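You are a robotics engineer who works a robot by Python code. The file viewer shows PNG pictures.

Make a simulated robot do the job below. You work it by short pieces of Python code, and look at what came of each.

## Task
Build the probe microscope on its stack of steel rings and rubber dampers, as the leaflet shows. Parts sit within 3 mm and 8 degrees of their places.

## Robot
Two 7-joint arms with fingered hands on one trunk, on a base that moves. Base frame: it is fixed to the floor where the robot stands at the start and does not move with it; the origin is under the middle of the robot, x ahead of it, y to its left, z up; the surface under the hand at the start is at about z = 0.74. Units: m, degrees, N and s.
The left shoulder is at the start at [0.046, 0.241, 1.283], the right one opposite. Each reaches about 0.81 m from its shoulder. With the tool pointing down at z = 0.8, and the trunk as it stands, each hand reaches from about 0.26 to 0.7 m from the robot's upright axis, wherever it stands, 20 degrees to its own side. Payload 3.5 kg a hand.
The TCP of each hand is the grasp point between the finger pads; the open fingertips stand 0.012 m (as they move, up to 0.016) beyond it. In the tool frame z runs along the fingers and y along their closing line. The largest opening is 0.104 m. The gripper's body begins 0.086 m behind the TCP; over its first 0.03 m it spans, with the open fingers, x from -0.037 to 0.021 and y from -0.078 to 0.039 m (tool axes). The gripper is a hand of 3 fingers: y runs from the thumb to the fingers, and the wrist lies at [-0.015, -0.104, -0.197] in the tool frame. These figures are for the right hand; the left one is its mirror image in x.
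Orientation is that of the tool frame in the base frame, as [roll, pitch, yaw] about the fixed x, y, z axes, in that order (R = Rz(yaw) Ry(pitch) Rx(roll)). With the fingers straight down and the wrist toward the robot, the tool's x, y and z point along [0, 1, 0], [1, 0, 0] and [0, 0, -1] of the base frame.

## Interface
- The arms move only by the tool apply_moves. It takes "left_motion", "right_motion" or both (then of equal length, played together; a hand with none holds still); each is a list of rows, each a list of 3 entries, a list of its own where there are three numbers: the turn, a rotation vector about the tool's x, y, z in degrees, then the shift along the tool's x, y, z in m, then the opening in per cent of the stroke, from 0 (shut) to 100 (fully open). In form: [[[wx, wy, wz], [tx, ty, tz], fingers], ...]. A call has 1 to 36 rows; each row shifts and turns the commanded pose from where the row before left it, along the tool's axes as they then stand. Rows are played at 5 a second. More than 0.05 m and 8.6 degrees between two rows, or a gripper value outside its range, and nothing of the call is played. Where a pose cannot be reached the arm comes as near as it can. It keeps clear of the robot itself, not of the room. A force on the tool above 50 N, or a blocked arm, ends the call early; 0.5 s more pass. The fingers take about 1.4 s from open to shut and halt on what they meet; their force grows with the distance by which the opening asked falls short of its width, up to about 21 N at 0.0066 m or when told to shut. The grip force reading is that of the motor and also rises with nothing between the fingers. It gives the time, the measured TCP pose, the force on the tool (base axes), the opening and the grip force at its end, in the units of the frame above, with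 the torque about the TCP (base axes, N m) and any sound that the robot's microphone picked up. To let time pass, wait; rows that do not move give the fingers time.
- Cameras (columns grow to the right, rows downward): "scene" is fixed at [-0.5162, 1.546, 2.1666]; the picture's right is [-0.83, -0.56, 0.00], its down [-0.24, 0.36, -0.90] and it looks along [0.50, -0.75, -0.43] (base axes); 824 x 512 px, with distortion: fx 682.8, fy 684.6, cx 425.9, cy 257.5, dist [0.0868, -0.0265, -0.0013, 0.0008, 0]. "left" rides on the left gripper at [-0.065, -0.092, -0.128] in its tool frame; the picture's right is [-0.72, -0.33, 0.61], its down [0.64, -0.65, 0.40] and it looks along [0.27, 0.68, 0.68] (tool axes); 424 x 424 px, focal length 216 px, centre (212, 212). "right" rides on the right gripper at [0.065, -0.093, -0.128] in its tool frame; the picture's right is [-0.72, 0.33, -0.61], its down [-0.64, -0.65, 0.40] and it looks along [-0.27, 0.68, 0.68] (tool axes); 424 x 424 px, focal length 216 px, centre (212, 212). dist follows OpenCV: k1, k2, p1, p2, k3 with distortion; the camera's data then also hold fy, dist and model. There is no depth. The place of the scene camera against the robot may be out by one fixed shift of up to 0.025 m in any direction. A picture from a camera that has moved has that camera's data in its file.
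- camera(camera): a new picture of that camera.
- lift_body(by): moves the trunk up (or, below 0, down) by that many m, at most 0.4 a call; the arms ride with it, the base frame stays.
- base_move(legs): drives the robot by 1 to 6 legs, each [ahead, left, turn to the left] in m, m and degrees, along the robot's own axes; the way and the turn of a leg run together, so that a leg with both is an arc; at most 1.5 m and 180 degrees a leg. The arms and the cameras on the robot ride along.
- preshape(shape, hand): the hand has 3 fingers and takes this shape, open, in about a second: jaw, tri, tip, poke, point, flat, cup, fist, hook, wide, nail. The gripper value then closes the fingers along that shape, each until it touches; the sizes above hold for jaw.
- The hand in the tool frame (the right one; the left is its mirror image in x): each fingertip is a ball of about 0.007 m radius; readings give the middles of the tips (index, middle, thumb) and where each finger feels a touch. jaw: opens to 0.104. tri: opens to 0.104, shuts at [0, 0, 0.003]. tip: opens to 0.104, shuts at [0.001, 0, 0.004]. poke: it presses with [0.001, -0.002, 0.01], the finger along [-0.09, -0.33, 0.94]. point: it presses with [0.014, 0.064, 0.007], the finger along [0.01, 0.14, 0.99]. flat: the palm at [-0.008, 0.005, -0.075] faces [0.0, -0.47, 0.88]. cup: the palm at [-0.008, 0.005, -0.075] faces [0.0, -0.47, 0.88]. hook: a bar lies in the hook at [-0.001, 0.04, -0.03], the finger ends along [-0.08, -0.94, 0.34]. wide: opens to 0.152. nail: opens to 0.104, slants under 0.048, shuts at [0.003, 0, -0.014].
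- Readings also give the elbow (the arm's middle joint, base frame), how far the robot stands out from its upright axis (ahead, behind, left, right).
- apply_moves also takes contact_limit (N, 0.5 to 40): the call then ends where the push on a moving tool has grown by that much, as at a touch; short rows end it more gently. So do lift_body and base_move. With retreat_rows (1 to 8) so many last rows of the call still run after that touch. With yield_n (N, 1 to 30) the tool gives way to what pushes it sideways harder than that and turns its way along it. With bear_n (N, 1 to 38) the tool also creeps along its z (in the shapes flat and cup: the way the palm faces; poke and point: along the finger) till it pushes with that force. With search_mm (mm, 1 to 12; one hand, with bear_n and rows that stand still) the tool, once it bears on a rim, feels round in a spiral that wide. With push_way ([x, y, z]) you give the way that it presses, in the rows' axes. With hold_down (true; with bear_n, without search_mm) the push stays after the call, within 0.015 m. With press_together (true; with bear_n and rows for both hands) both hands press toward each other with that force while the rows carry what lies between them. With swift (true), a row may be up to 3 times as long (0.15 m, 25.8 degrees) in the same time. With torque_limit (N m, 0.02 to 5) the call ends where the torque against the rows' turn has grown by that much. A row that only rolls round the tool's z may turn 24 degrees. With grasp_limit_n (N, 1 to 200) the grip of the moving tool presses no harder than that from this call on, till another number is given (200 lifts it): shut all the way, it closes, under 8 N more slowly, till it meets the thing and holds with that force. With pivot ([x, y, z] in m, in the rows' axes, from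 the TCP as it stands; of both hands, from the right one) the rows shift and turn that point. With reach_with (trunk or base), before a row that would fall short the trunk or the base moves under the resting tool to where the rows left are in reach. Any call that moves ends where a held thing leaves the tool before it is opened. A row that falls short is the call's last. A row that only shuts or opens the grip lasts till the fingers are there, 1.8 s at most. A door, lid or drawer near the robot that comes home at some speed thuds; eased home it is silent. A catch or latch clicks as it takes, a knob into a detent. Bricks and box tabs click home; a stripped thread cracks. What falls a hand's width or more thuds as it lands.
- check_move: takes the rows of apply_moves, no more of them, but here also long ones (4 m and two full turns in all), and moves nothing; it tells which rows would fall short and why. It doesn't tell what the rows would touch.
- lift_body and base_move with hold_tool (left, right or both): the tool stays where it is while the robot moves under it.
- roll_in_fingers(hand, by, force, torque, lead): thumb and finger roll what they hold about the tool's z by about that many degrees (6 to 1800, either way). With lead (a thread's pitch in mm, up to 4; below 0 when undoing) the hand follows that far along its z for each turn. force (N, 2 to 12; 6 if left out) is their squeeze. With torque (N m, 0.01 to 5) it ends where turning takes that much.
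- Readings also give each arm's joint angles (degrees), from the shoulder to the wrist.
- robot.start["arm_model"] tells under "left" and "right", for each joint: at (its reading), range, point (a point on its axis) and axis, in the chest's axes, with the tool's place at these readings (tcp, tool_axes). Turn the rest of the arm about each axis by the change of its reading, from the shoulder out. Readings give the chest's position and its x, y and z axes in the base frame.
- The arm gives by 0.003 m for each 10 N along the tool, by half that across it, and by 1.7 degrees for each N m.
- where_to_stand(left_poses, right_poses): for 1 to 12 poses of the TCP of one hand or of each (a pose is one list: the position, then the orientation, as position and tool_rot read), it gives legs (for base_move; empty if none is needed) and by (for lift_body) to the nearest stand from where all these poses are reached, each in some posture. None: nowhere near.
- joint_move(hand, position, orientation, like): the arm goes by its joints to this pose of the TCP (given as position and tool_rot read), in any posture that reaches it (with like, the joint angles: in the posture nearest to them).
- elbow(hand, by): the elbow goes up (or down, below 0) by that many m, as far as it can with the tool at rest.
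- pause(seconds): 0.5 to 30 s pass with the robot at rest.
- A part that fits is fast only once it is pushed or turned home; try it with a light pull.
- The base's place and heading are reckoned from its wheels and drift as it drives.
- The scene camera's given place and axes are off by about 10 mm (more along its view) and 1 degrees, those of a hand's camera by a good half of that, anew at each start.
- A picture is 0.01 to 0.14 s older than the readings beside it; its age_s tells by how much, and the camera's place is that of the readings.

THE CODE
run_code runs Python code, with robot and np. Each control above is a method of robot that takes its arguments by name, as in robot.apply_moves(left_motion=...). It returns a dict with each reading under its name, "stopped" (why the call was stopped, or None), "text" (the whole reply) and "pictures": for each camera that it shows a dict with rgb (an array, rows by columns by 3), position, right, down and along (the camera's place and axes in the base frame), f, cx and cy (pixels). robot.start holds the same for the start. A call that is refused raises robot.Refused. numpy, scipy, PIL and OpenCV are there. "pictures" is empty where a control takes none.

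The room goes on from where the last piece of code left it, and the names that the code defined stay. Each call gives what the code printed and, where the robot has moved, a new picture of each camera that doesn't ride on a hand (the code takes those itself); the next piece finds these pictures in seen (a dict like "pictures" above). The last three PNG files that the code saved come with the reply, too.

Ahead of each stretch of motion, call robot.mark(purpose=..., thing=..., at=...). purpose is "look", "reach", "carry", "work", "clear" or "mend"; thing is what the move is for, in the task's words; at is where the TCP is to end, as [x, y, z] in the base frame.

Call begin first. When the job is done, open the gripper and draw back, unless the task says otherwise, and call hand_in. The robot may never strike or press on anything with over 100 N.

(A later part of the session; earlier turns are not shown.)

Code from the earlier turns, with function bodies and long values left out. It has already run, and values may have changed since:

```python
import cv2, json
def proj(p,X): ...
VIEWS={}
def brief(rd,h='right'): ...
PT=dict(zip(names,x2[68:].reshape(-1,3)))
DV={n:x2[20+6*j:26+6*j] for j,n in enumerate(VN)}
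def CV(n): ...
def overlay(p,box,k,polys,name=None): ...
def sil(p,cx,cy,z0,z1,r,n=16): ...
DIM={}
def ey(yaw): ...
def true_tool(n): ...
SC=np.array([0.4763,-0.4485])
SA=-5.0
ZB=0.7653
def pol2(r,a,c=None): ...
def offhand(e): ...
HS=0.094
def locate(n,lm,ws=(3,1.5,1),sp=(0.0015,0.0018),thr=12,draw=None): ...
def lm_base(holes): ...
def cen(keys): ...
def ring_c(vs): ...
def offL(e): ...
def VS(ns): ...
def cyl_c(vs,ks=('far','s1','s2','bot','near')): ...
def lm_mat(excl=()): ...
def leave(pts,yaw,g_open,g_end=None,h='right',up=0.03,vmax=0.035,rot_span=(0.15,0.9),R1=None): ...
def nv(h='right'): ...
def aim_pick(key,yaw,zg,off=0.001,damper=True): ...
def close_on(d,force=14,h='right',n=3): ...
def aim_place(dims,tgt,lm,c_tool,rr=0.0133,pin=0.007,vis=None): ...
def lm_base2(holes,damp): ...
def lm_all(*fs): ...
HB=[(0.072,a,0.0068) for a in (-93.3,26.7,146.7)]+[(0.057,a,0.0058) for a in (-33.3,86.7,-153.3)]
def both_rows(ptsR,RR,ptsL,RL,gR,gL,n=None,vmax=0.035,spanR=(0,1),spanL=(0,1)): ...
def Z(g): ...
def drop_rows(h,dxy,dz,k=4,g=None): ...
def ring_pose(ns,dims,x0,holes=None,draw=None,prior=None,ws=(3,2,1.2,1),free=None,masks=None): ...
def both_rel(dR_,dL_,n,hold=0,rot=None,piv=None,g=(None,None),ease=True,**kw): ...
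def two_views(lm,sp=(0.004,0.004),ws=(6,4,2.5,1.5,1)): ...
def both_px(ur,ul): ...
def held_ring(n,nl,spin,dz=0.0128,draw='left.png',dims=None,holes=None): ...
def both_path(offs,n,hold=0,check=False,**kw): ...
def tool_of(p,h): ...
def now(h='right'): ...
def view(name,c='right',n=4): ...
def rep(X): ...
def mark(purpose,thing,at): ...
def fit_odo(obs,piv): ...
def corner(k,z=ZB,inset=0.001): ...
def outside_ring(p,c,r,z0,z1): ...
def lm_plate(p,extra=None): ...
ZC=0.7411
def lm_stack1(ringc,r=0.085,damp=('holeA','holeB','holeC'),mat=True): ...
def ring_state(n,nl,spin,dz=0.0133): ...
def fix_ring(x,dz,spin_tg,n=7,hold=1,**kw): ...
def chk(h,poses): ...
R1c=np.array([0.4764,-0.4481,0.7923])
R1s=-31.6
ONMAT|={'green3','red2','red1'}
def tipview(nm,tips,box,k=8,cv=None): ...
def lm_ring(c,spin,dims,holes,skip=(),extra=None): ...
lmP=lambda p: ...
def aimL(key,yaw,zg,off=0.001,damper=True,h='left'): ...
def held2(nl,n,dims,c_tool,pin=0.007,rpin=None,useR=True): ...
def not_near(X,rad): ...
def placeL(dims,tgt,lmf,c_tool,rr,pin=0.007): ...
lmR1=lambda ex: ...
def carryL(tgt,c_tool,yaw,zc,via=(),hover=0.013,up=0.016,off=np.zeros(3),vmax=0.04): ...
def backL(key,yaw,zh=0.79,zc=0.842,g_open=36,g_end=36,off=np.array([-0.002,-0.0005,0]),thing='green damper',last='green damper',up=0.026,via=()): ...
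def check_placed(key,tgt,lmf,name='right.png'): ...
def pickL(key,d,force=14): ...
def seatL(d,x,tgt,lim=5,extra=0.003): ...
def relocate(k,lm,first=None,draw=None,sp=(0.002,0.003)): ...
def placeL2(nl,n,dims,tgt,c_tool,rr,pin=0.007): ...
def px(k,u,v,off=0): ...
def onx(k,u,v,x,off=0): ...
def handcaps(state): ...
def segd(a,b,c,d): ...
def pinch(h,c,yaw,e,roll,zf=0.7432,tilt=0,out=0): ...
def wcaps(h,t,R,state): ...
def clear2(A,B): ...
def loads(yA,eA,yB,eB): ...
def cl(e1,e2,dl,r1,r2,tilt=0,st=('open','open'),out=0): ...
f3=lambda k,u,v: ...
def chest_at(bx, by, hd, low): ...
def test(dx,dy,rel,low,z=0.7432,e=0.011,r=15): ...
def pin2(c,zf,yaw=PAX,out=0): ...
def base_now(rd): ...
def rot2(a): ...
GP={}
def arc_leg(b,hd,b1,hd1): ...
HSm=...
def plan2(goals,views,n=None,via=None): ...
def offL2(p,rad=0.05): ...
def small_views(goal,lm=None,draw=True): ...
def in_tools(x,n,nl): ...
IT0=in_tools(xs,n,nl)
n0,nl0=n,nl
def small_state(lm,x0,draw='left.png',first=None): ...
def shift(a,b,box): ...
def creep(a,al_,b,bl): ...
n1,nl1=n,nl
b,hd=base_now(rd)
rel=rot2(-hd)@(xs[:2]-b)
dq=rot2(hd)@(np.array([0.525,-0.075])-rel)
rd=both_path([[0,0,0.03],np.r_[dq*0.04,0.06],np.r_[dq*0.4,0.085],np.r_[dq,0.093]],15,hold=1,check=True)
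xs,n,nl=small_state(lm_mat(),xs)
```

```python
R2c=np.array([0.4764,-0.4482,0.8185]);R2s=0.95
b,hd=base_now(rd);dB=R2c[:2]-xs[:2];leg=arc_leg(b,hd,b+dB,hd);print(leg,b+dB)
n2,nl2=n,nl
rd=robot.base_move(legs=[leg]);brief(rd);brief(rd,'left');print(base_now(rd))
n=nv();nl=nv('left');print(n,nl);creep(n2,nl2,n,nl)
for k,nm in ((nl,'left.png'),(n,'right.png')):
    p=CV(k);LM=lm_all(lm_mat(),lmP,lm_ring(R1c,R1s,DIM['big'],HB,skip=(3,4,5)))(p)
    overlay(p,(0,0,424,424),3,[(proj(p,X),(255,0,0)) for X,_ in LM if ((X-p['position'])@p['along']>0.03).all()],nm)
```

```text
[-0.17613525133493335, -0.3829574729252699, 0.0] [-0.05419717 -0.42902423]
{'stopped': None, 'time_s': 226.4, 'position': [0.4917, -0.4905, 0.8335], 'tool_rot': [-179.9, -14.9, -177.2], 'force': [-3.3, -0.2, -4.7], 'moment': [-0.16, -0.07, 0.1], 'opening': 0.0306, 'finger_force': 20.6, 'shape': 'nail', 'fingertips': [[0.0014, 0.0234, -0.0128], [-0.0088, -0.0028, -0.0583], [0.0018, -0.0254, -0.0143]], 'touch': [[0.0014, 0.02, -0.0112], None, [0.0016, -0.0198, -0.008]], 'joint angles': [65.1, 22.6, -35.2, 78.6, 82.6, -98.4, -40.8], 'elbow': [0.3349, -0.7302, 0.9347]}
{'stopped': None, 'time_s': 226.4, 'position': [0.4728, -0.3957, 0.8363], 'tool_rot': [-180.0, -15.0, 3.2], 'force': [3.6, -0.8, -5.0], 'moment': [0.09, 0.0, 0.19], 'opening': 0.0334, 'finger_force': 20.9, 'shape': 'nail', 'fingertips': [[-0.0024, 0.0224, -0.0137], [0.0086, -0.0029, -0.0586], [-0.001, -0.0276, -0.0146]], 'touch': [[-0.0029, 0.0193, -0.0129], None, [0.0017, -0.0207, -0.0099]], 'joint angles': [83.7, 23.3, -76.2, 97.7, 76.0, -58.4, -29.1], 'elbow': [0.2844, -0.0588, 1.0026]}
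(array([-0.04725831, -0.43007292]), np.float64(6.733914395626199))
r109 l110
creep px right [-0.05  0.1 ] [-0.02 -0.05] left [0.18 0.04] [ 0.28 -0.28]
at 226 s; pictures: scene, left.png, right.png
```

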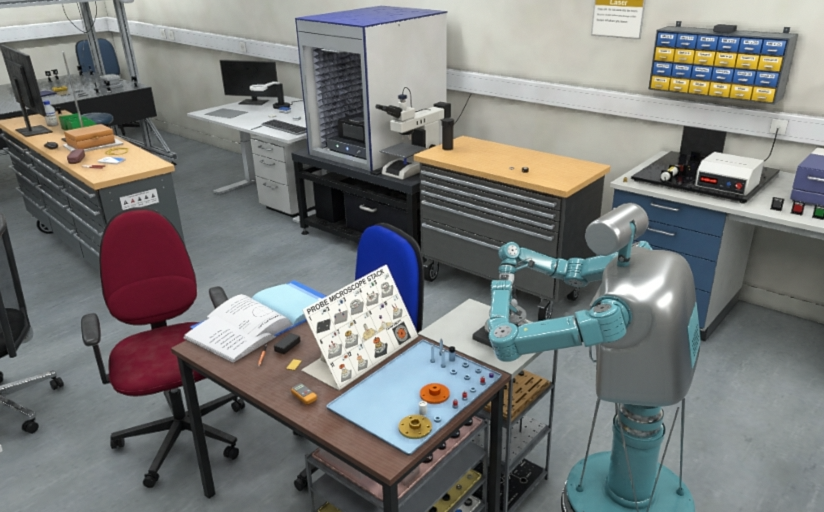

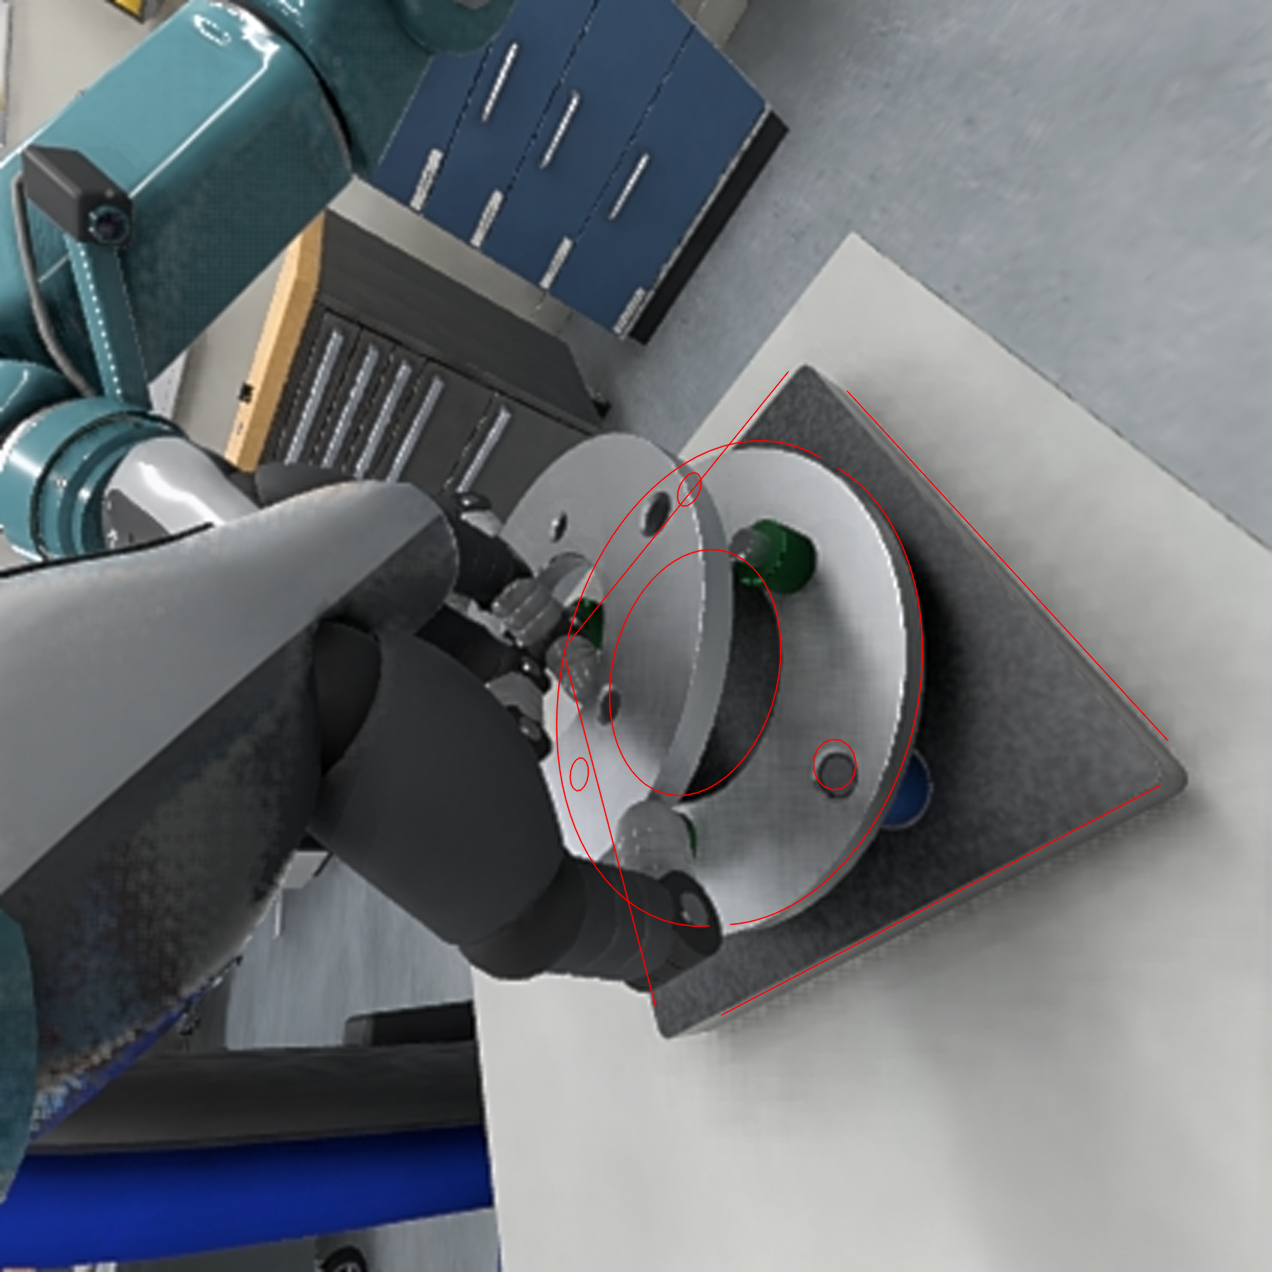

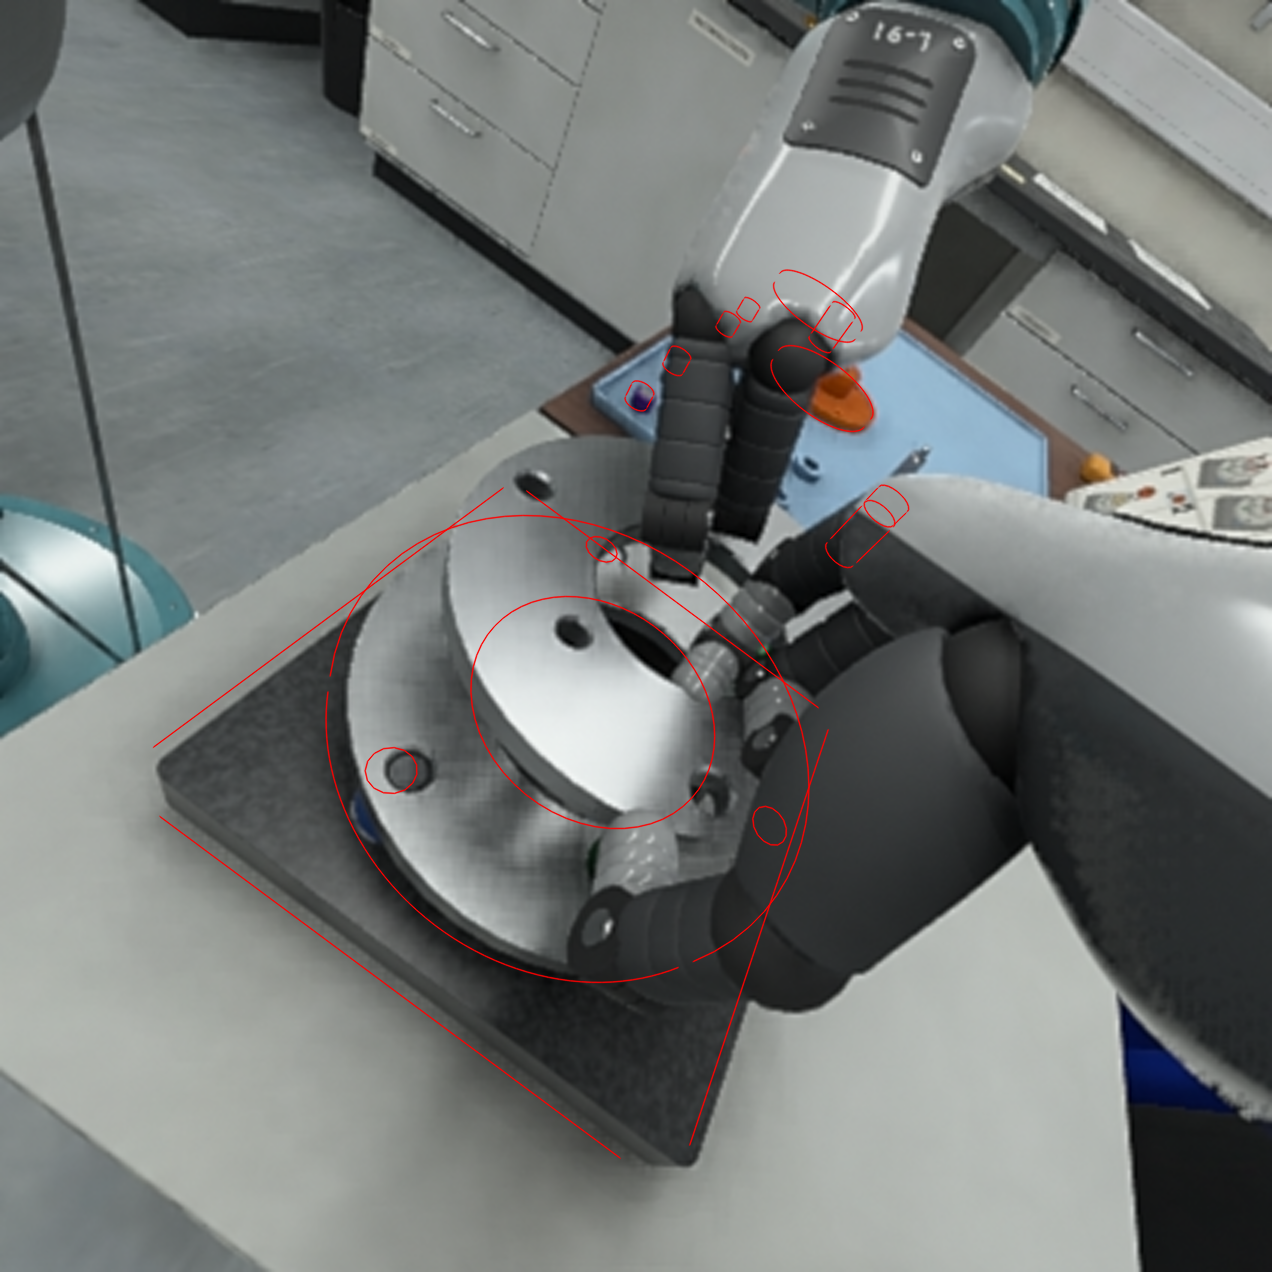

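```python
hb=lambda ha: np.r_[pol2(0.072,ha+R1s,R1c[:2]),0.7926]
obs=[('l110',(836,772),hb(146.7)),('l110',(805,366),corner(2)),('l110',(745,549),GP[175]+[0,0,0.022]),('l110',(664,1037),corner(0)),('r109',(409,771),hb(-93.3)),('r109',(158,768),corner(2)),('r109',(644,391),PT['purple']),('r109',(688,1160),corner(3))]
fit_odo(obs,np.array([0.476,-0.448,0.78]));print(base_now(rd))
def out_small(c):
    return lambda p: outside_ring(p,c,0.069,c[2]-0.011,c[2]+0.001)
def lm_stack2(c,greens=True):
    def lm(p):
        ex=out_small(c);bm=offhand if p['cam']=='right' else offL;om=ex(p);o1=outside_ring(p,R1c,0.085,0.78,0.795)
        out=lm_plate(p,lambda e:om(e)&o1(e))[0]+lm_ring(R1c,R1s,DIM['big'],HB,skip=(3,4,5),extra=ex)(p)
        if greens:
            for a,x in GP.items():
                S_=sil(p,x[0],x[1],x[2],x[2]+0.0145,0.0099,12)
                out+=[(S_[k],lambda e:bm(e)&om(e)) for k in ('s1','s2','bot','near')]
        return out
    return lm
def small_state2(x0,views=None,draw='l2.png'):
    n,nl=views or (nv(),nv('left'))
    c0=np.mean([true_tool(k)[0]+true_tool(k)[1]@o for k,o in zip((n,nl),IT0)],0)
    for k in (n,nl):
        DV.pop(k,None)
        locate(k,lambda p:lm_plate(p,lambda e:out_small(c0)(p)(e)&outside_ring(p,R1c,0.085,0.78,0.795)(e))[0],ws=(5,3,2),sp=(0.002,0.003))
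        locate(k,lm_stack2(c0),ws=(2.5,1.5,1),sp=(0.002,0.003),draw=VIEWS[k]['cam']+'.png')
    c0=np.mean([true_tool(k)[0]+true_tool(k)[1]@o for k,o in zip((n,nl),IT0)],0)
    x=ring_pose([nl,n],DIM['small'],np.r_[c0,x0[3:]],HSm,draw,ws=(4,3,2,1.2,1));in_tools(x,n,nl)
    for k in (n,nl): ring_pose([k],DIM['small'],x,HSm,None,prior=[.003,.003,.0005,.005,.005,.05])
    print('to go mm',np.round((R2c-x[:3])*1000,1),'spin to go',round(R2s-np.degrees(x[5]),2))
    return x,n,nl
xs,n,nl=small_state2(xs,('r109','l110'))
```

```text
odo [-4.1 -4.   1.3] -1.039350694159941 [ 0.3  2.5 -0.9  0.9 -0.4  0.2  0.6  1.2 -0.8 -0.6 -2.6  0.1  0.3 -0.2
 -0.   0.9]
(array([-0.05000046, -0.43088179]), np.float64(6.460649305840059))
locate r109 n 66 med 0.06 [-0.06 -0.21  1.64] [ 0.03 -0.   -0.55] sd [0.7  0.63 0.35]
locate r109 n 125 med 0.1 [-0.89 -0.6   1.49] [-0.07  0.19 -0.57] sd [0.56 0.34 0.23]
locate l110 n 92 med 0.06 [-0.12  0.59  2.41] [ 0.03 -0.06 -0.46] sd [0.55 0.45 0.48]
locate l110 n 207 med 0.11 [-0.15 -0.34  3.31] [-0.23 -0.1  -0.51] sd [0.28 0.21 0.16]
ring [ 0.477  -0.4468  0.8492] tilt [ 0.59 -0.68] spin 0.07 (236, 0.29)
ring in right tool [ 0.0116  0.0483 -0.0133] left tool [ 0.008   0.046  -0.0123]
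ring [ 0.4771 -0.447   0.8495] tilt [ 0.84 -0.65] spin 0.19 (124, 0.17)
ring [ 0.4776 -0.4464  0.8492] tilt [-0.05 -0.73] spin 0.59 (102, 0.12)
to go mm [ -0.6  -1.4 -30.7] spin to go 0.88
at 226 s; pictures: right.png, left.png, l2.png
```

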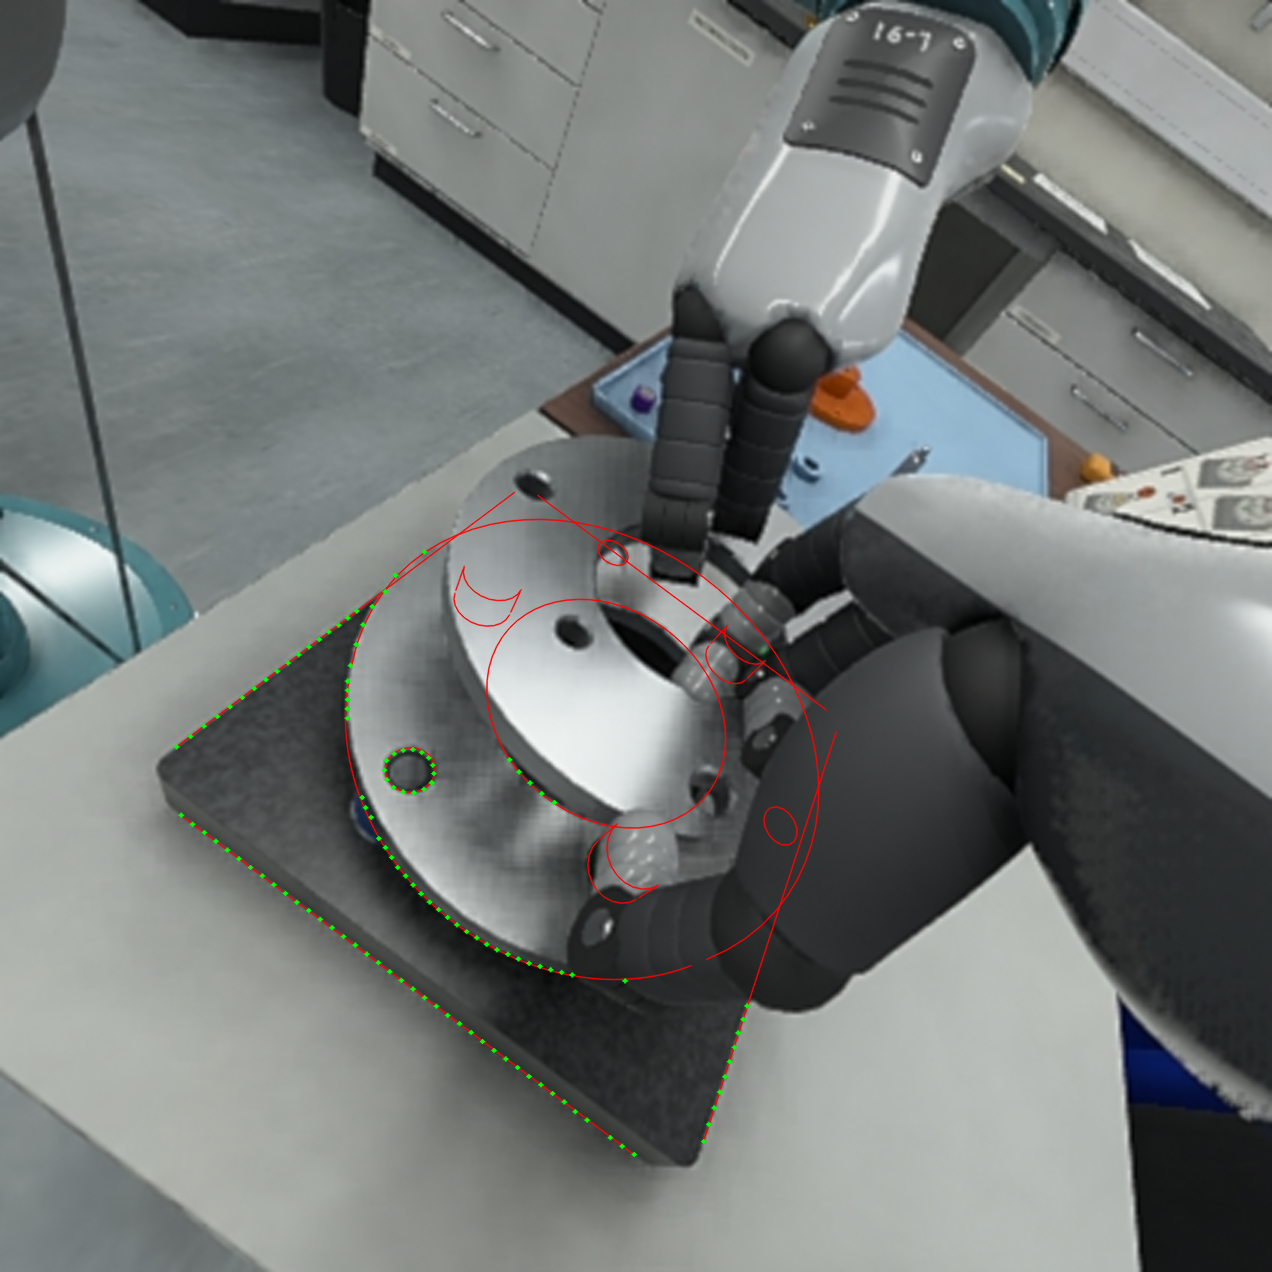

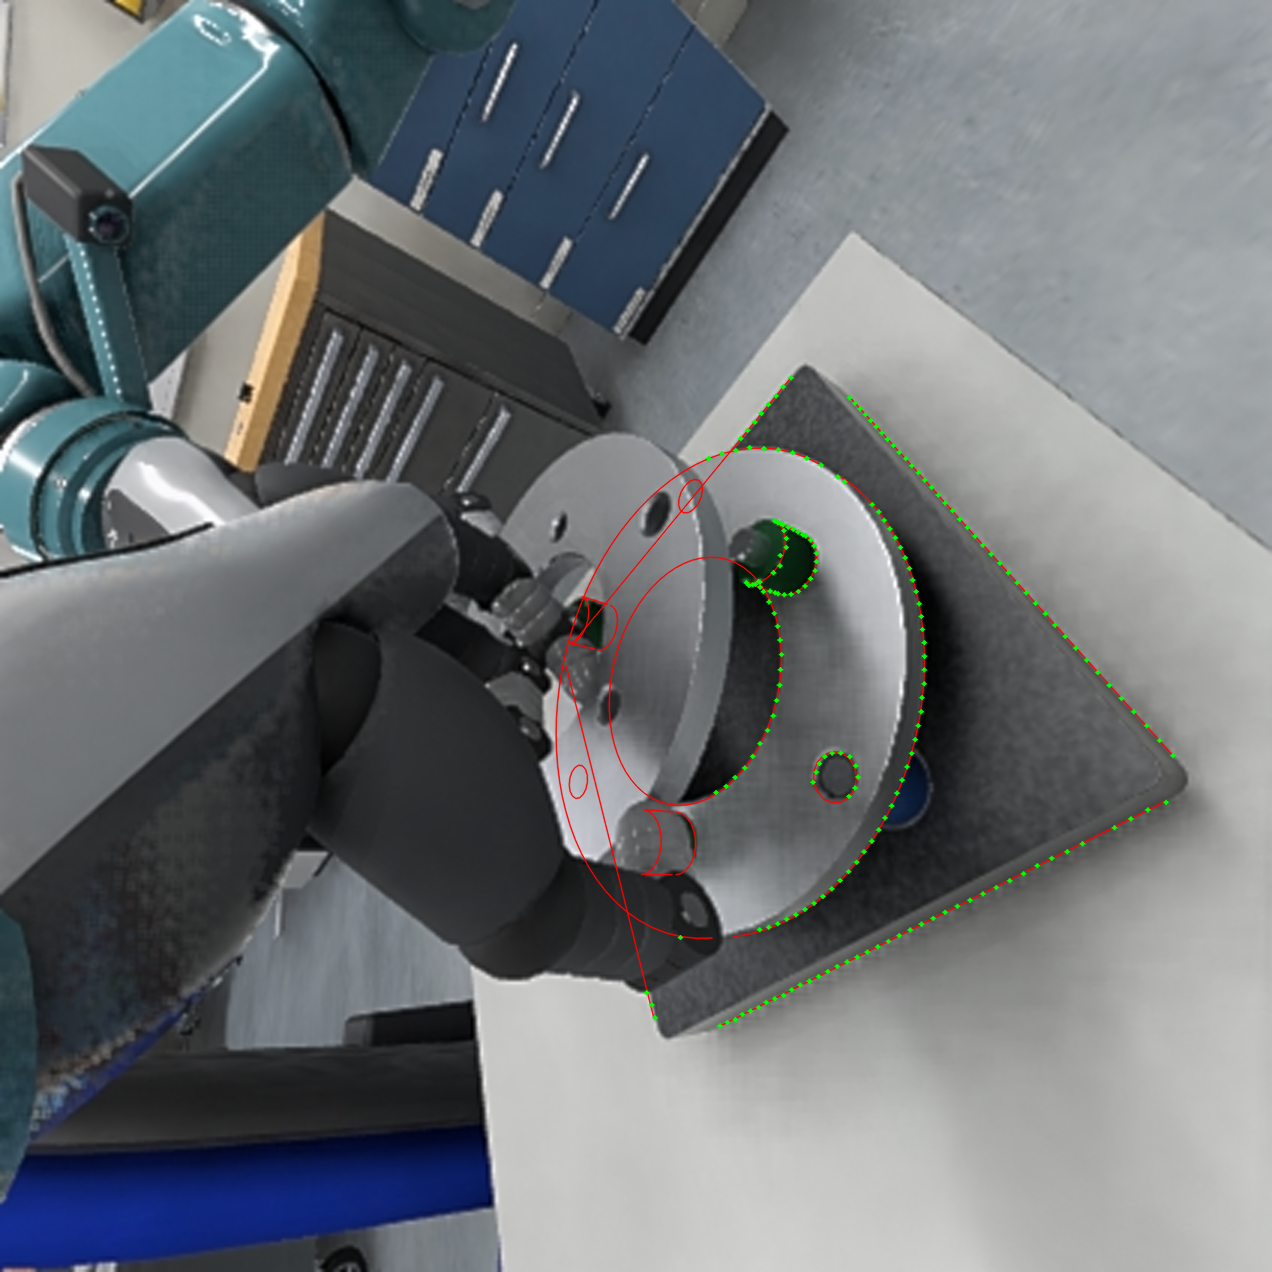

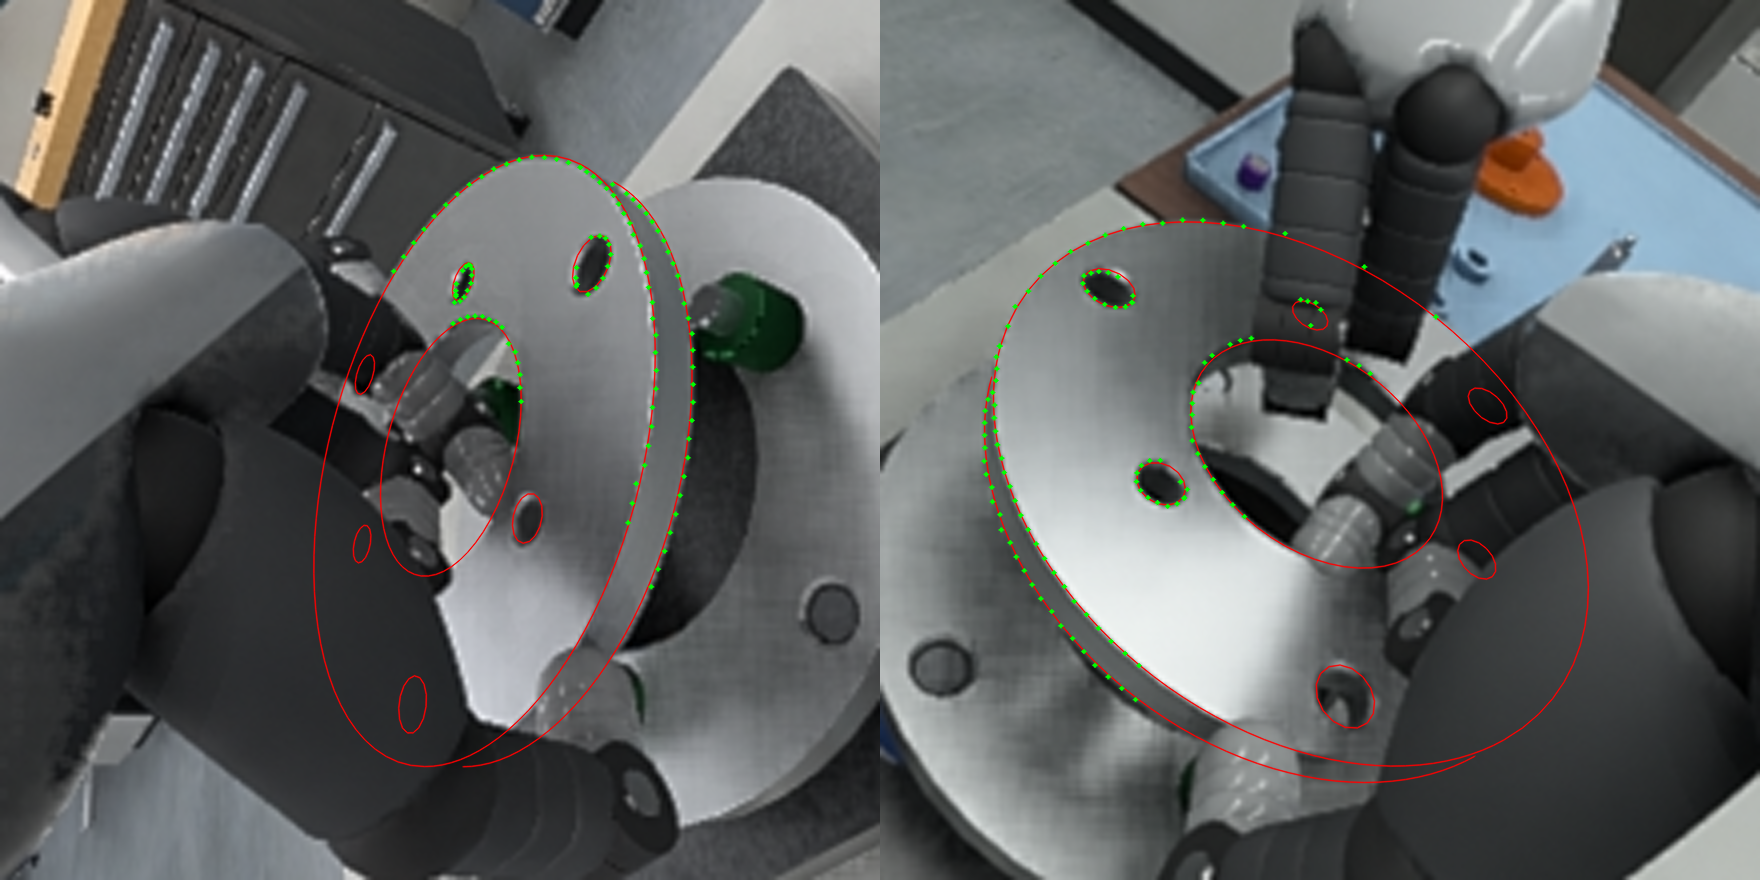

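```python
mark('carry','small ring',now('right')[0]+[-0.0007,-0.0014,-0.031])
dd=[-0.0008,-0.0014,-0.0185]
rd=both_rel(dd,dd,6,hold=1,rot=[-0.3,0.2,0.65],piv=xs[:3])
xs,n,nl=small_state2(np.r_[xs[:3],0,0,np.radians(0.9)])
```

```text
{'stopped': None, 'time_s': 228.0, 'position': [0.4918, -0.4906, 0.8136], 'tool_rot': [-179.1, -14.7, -176.6], 'force': [-2.7, 0.5, -4.9], 'moment': [-0.15, -0.02, 0.07], 'opening': 0.0304, 'finger_force': 20.9, 'shape': 'nail', 'fingertips': [[0.0014, 0.0234, -0.0128], [-0.0088, -0.0028, -0.0583], [0.002, -0.0253, -0.0149]], 'touch': [[0.0012, 0.0211, -0.0108], None, [0.001, -0.0196, -0.0076]], 'joint angles': [63.9, 22.3, -36.2, 77.0, 81.6, -97.4, -43.6], 'elbow': [0.3345, -0.7266, 0.9253]}
  >> ["left joints allow a turn about the tool's z of: [150.0, -120.0]", "right joints allow a turn about the tool's z of: [210.0, -50.0]"]
{'stopped': None, 'time_s': 228.0, 'position': [0.4734, -0.397, 0.8166], 'tool_rot': [179.8, -14.5, 4.1], 'force': [2.0, -0.2, -5.2], 'moment': [0.08, 0.02, 0.1], 'opening': 0.033, 'finger_force': 21.1, 'shape': 'nail', 'fingertips': [[-0.0024, 0.0224, -0.0137], [0.0086, -0.0029, -0.0586], [-0.001, -0.0276, -0.0146]], 'touch': [[-0.0032, 0.0193, -0.0132], None, [0.0019, -0.0211, -0.0084]], 'joint angles': [81.6, 23.2, -77.1, 97.0, 73.9, -56.7, -28.6], 'elbow': [0.2781, -0.0601, 0.9896]}
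  >> ["left joints allow a turn about the tool's z of: [150.0, -120.0]", "right joints allow a turn about the tool's z of: [210.0, -50.0]"]
locate r111 n 64 med 0.06 [-0.73 -2.21  1.9 ] [ 0.01 -0.02 -0.54] sd [0.69 0.6  0.35]
locate r111 n 114 med 0.1 [-2.3  -2.44  1.4 ] [-0.02  0.36 -0.61] sd [0.46 0.32 0.2 ]
locate l112 n 90 med 0.06 [ 4.06 -2.63 -1.55] [-0.14 -1.   -0.5 ] sd [0.79 0.64 0.76]
locate l112 n 166 med 0.09 [-1.77  1.83 -6.82] [ 1.4   0.92 -0.39] sd [0.33 0.37 0.19]
ring [ 0.477  -0.4493  0.8312] tilt [0.07 0.45] spin 0.09 (232, 0.31)
ring in right tool [ 0.0114  0.0473 -0.016 ] left tool [ 0.0081  0.0502 -0.0081]
ring [ 0.4769 -0.448   0.8293] tilt [0.48 1.09] spin 0.06 (118, 0.2)
ring [ 0.4761 -0.4476  0.8328] tilt [0.78 0.34] spin -1.05 (111, 0.17)
to go mm [ -0.6   1.1 -12.7] spin to go 0.86
at 228 s; pictures: scene, right.png, left.png, l2.png
```

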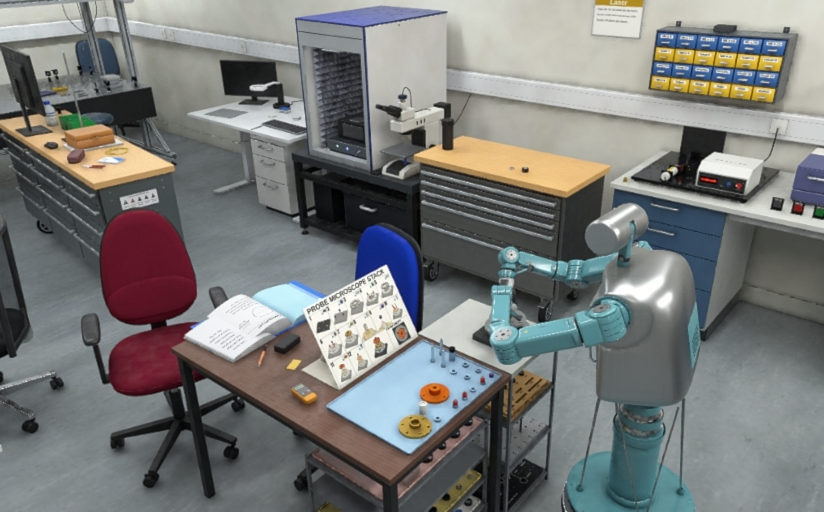

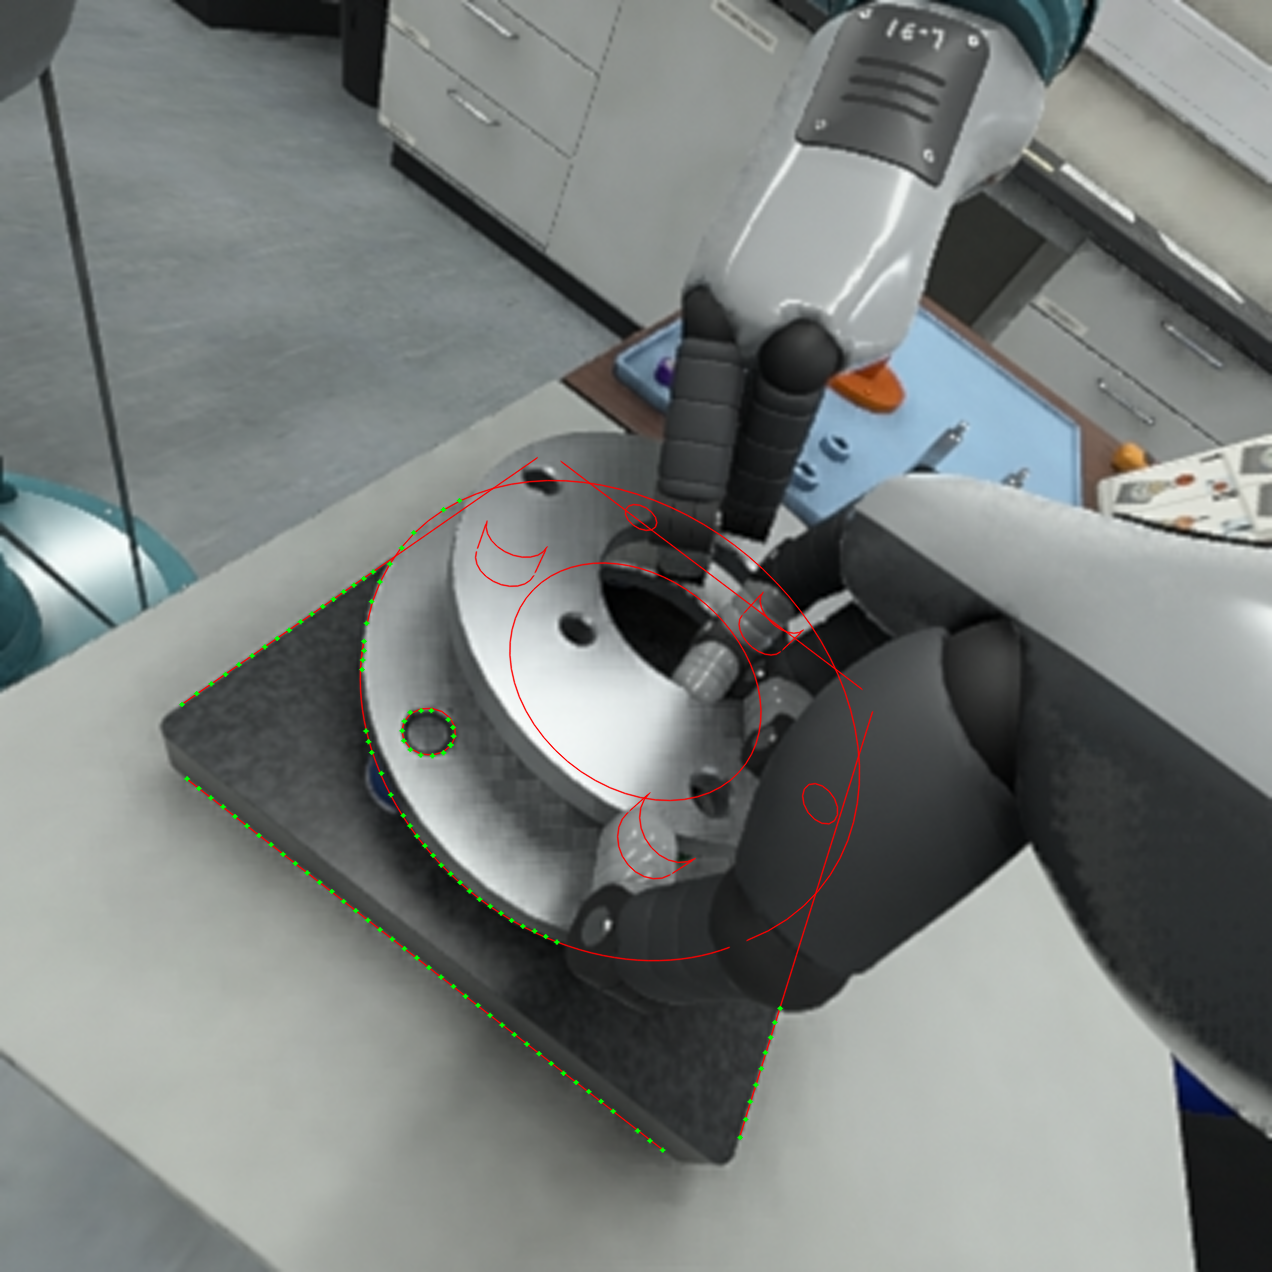

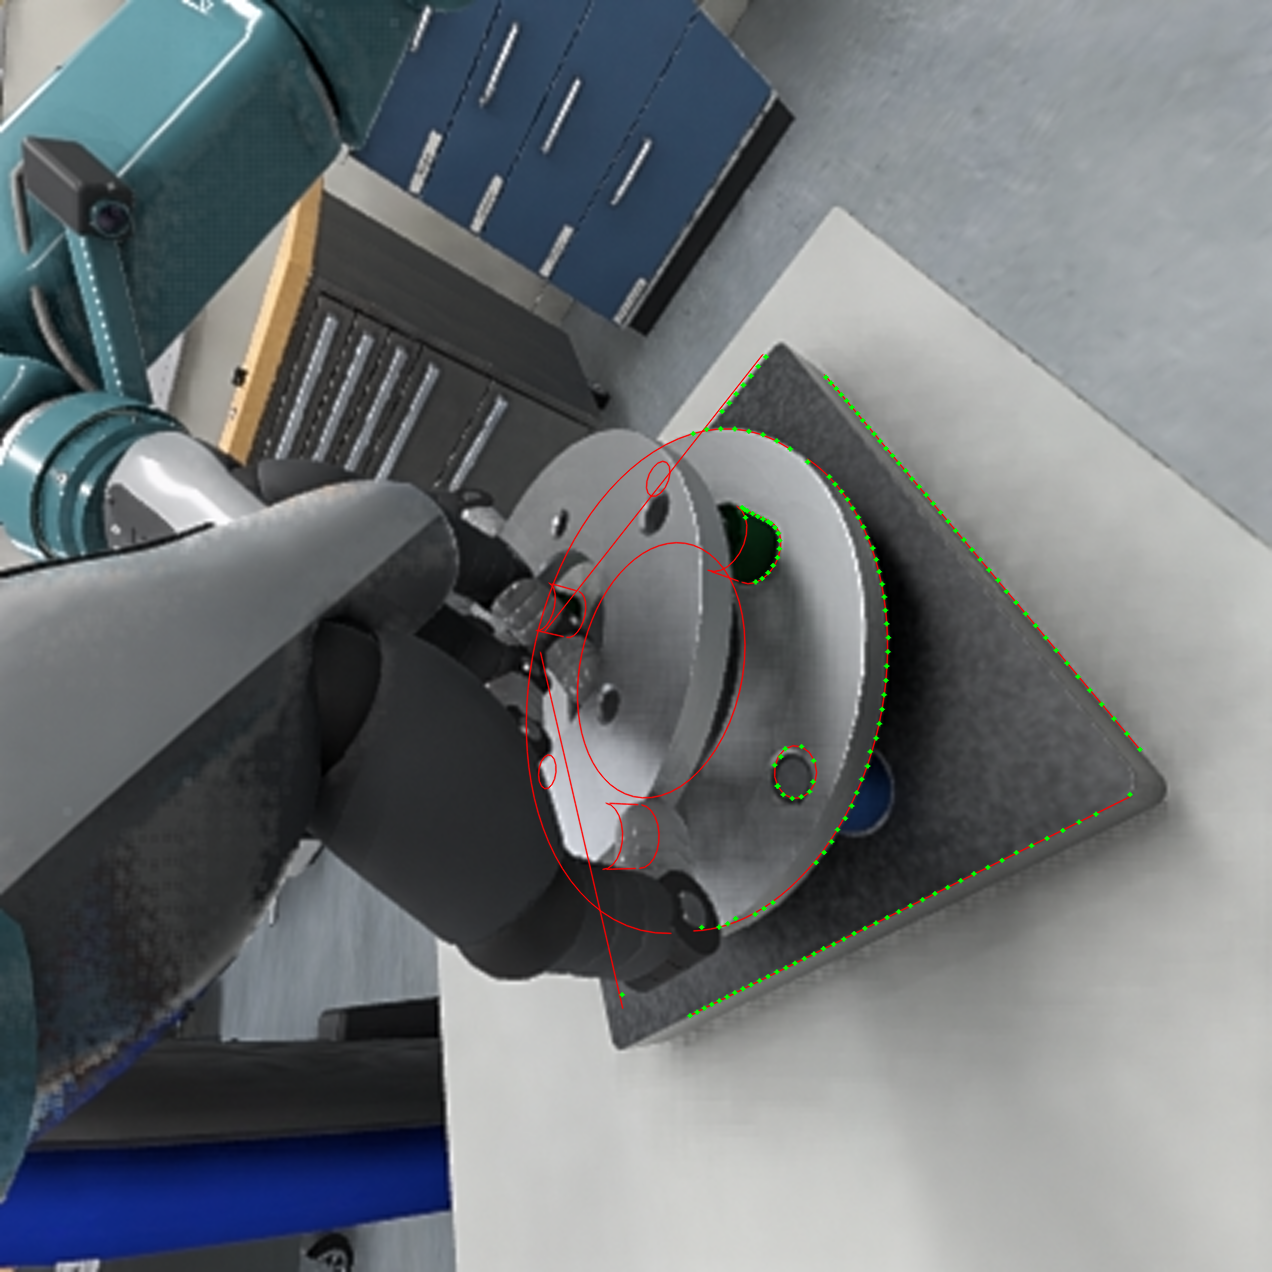

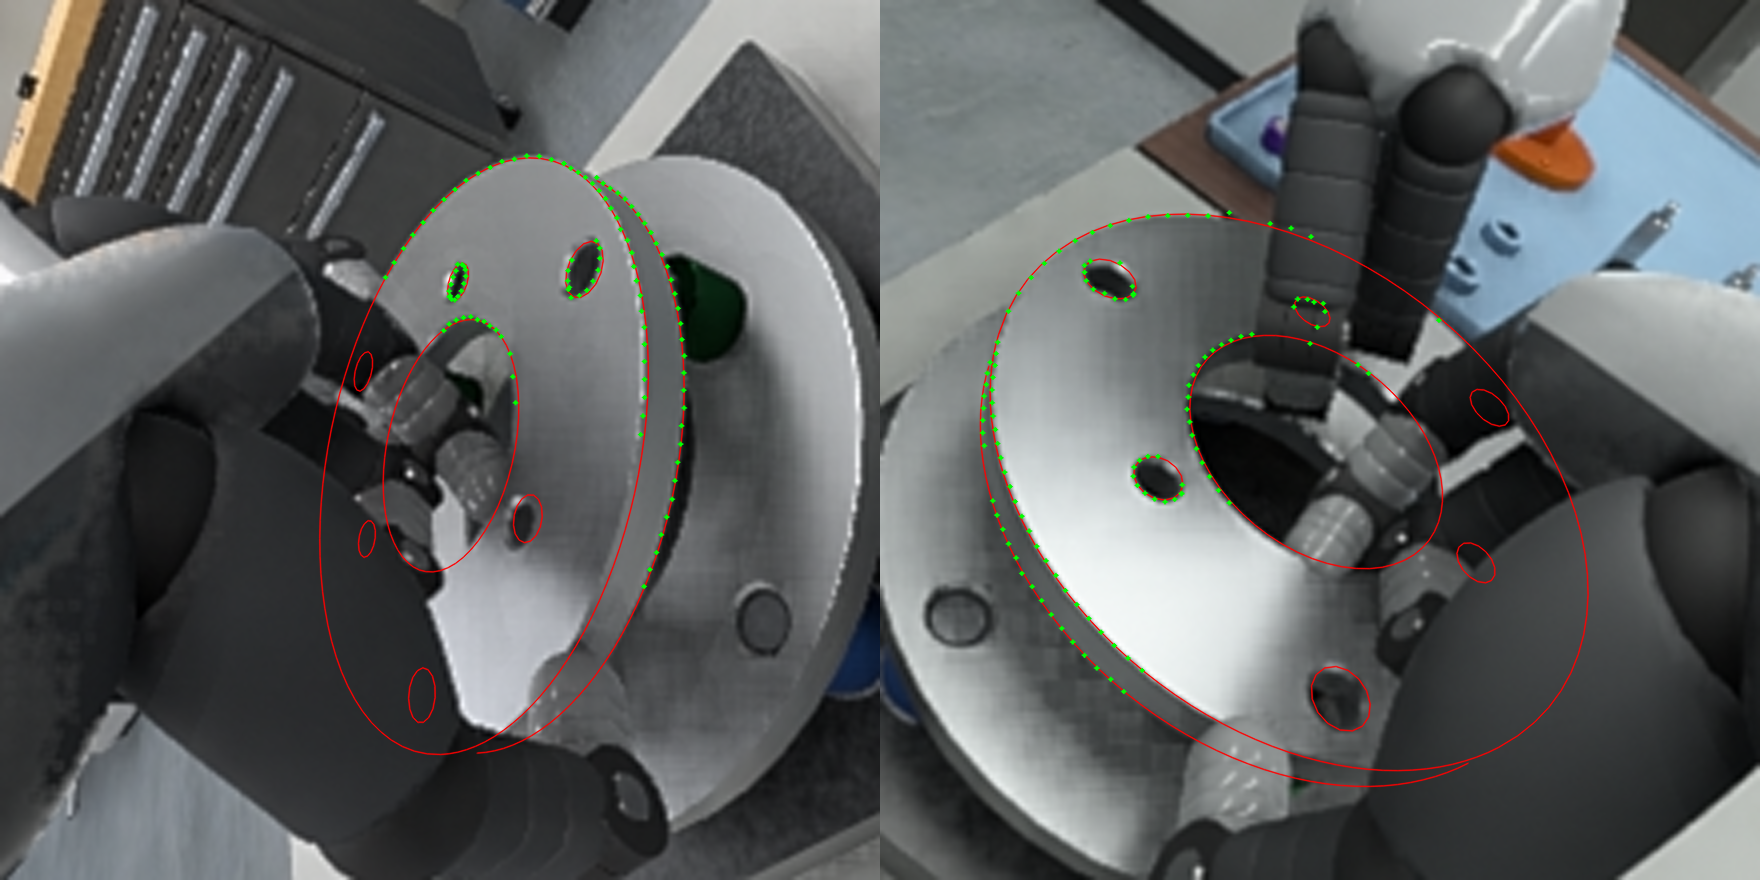

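```python
def lm_plate(p,extra=None):
    base_m=offhand if p['cam']=='right' else offL
    mf=base_m if extra is None else (lambda e:base_m(e)&extra(e))
    out=[]
    for k in range(4):
        nv_=ey(SA+90*k);tv=ey(SA+90*k+90);c=np.r_[SC,ZB]+nv_*HS;u=np.linspace(-HS+0.008,HS-0.008,40)[:,None]
        side=(p['position']-c)@nv_
        if side<-0.005: out.append((c+u*tv,mf))
        elif side>0.015: out.append((c+[0,0,ZC-ZB]+u*tv,mf))
    return out,mf
def small_state3(x0,views,init,draw='l2.png'):
    n,nl=views
    for k,k0 in zip(views,init): DV[k]=DV[k0].copy()
    c0=np.mean([true_tool(k)[0]+true_tool(k)[1]@o for k,o in zip((n,nl),IT0)],0)
    for k in (n,nl):
        locate(k,lambda p:lm_ring(R1c,R1s,DIM['big'],HB,skip=(3,4,5),extra=out_small(c0))(p)[2:]+[q for q in lm_stack2(c0)(p)[:1] if False]+lm_stack2(c0)(p)[-12:],ws=(3,2),sp=(0.003,0.0025))
        locate(k,lm_stack2(c0),ws=(2,1.5,1),sp=(0.003,0.004),draw=VIEWS[k]['cam']+'.png')
    c0=np.mean([true_tool(k)[0]+true_tool(k)[1]@o for k,o in zip((n,nl),IT0)],0)
    x=ring_pose([nl,n],DIM['small'],np.r_[c0,x0[3:]],HSm,draw,ws=(4,3,2,1.2,1));in_tools(x,n,nl)
    for k in (n,nl): ring_pose([k],DIM['small'],x,HSm,None,prior=[.003,.003,.0005,.005,.005,.05])
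    print('to go mm',np.round((R2c-x[:3])*1000,1),'spin to go',round(R2s-np.degrees(x[5]),2))
    return x
for k in ('l110','l112','r109','r111'):
    p=CV(k);print(k,[round(float((p['position']-np.r_[SC,ZB])@ey(SA+90*j)-HS),4) for j in range(4)],np.round(tool_of(VIEWS[k],VIEWS[k]['cam'])[0],4))
DV['l112']=DV['l110'].copy()
p=CV('l112');overlay(p,(150,90,274,280),4,[(proj(p,X),(255,0,0)) for X,_ in lm_stack2(xs[:3])(p)],'left.png')
```

```text
l110 [-0.2153, 0.0351, 0.0273, -0.2231] [ 0.4692 -0.4016  0.8377]
l112 [-0.2204, 0.0313, 0.0324, -0.2193] [ 0.4685 -0.4013  0.8164]
r109 [-0.1005, -0.2332, -0.0875, 0.0452] [ 0.4875 -0.495   0.8347]
r111 [-0.0985, -0.2333, -0.0895, 0.0453] [ 0.4863 -0.4946  0.8151]
at 228 s; pictures: left.png
```

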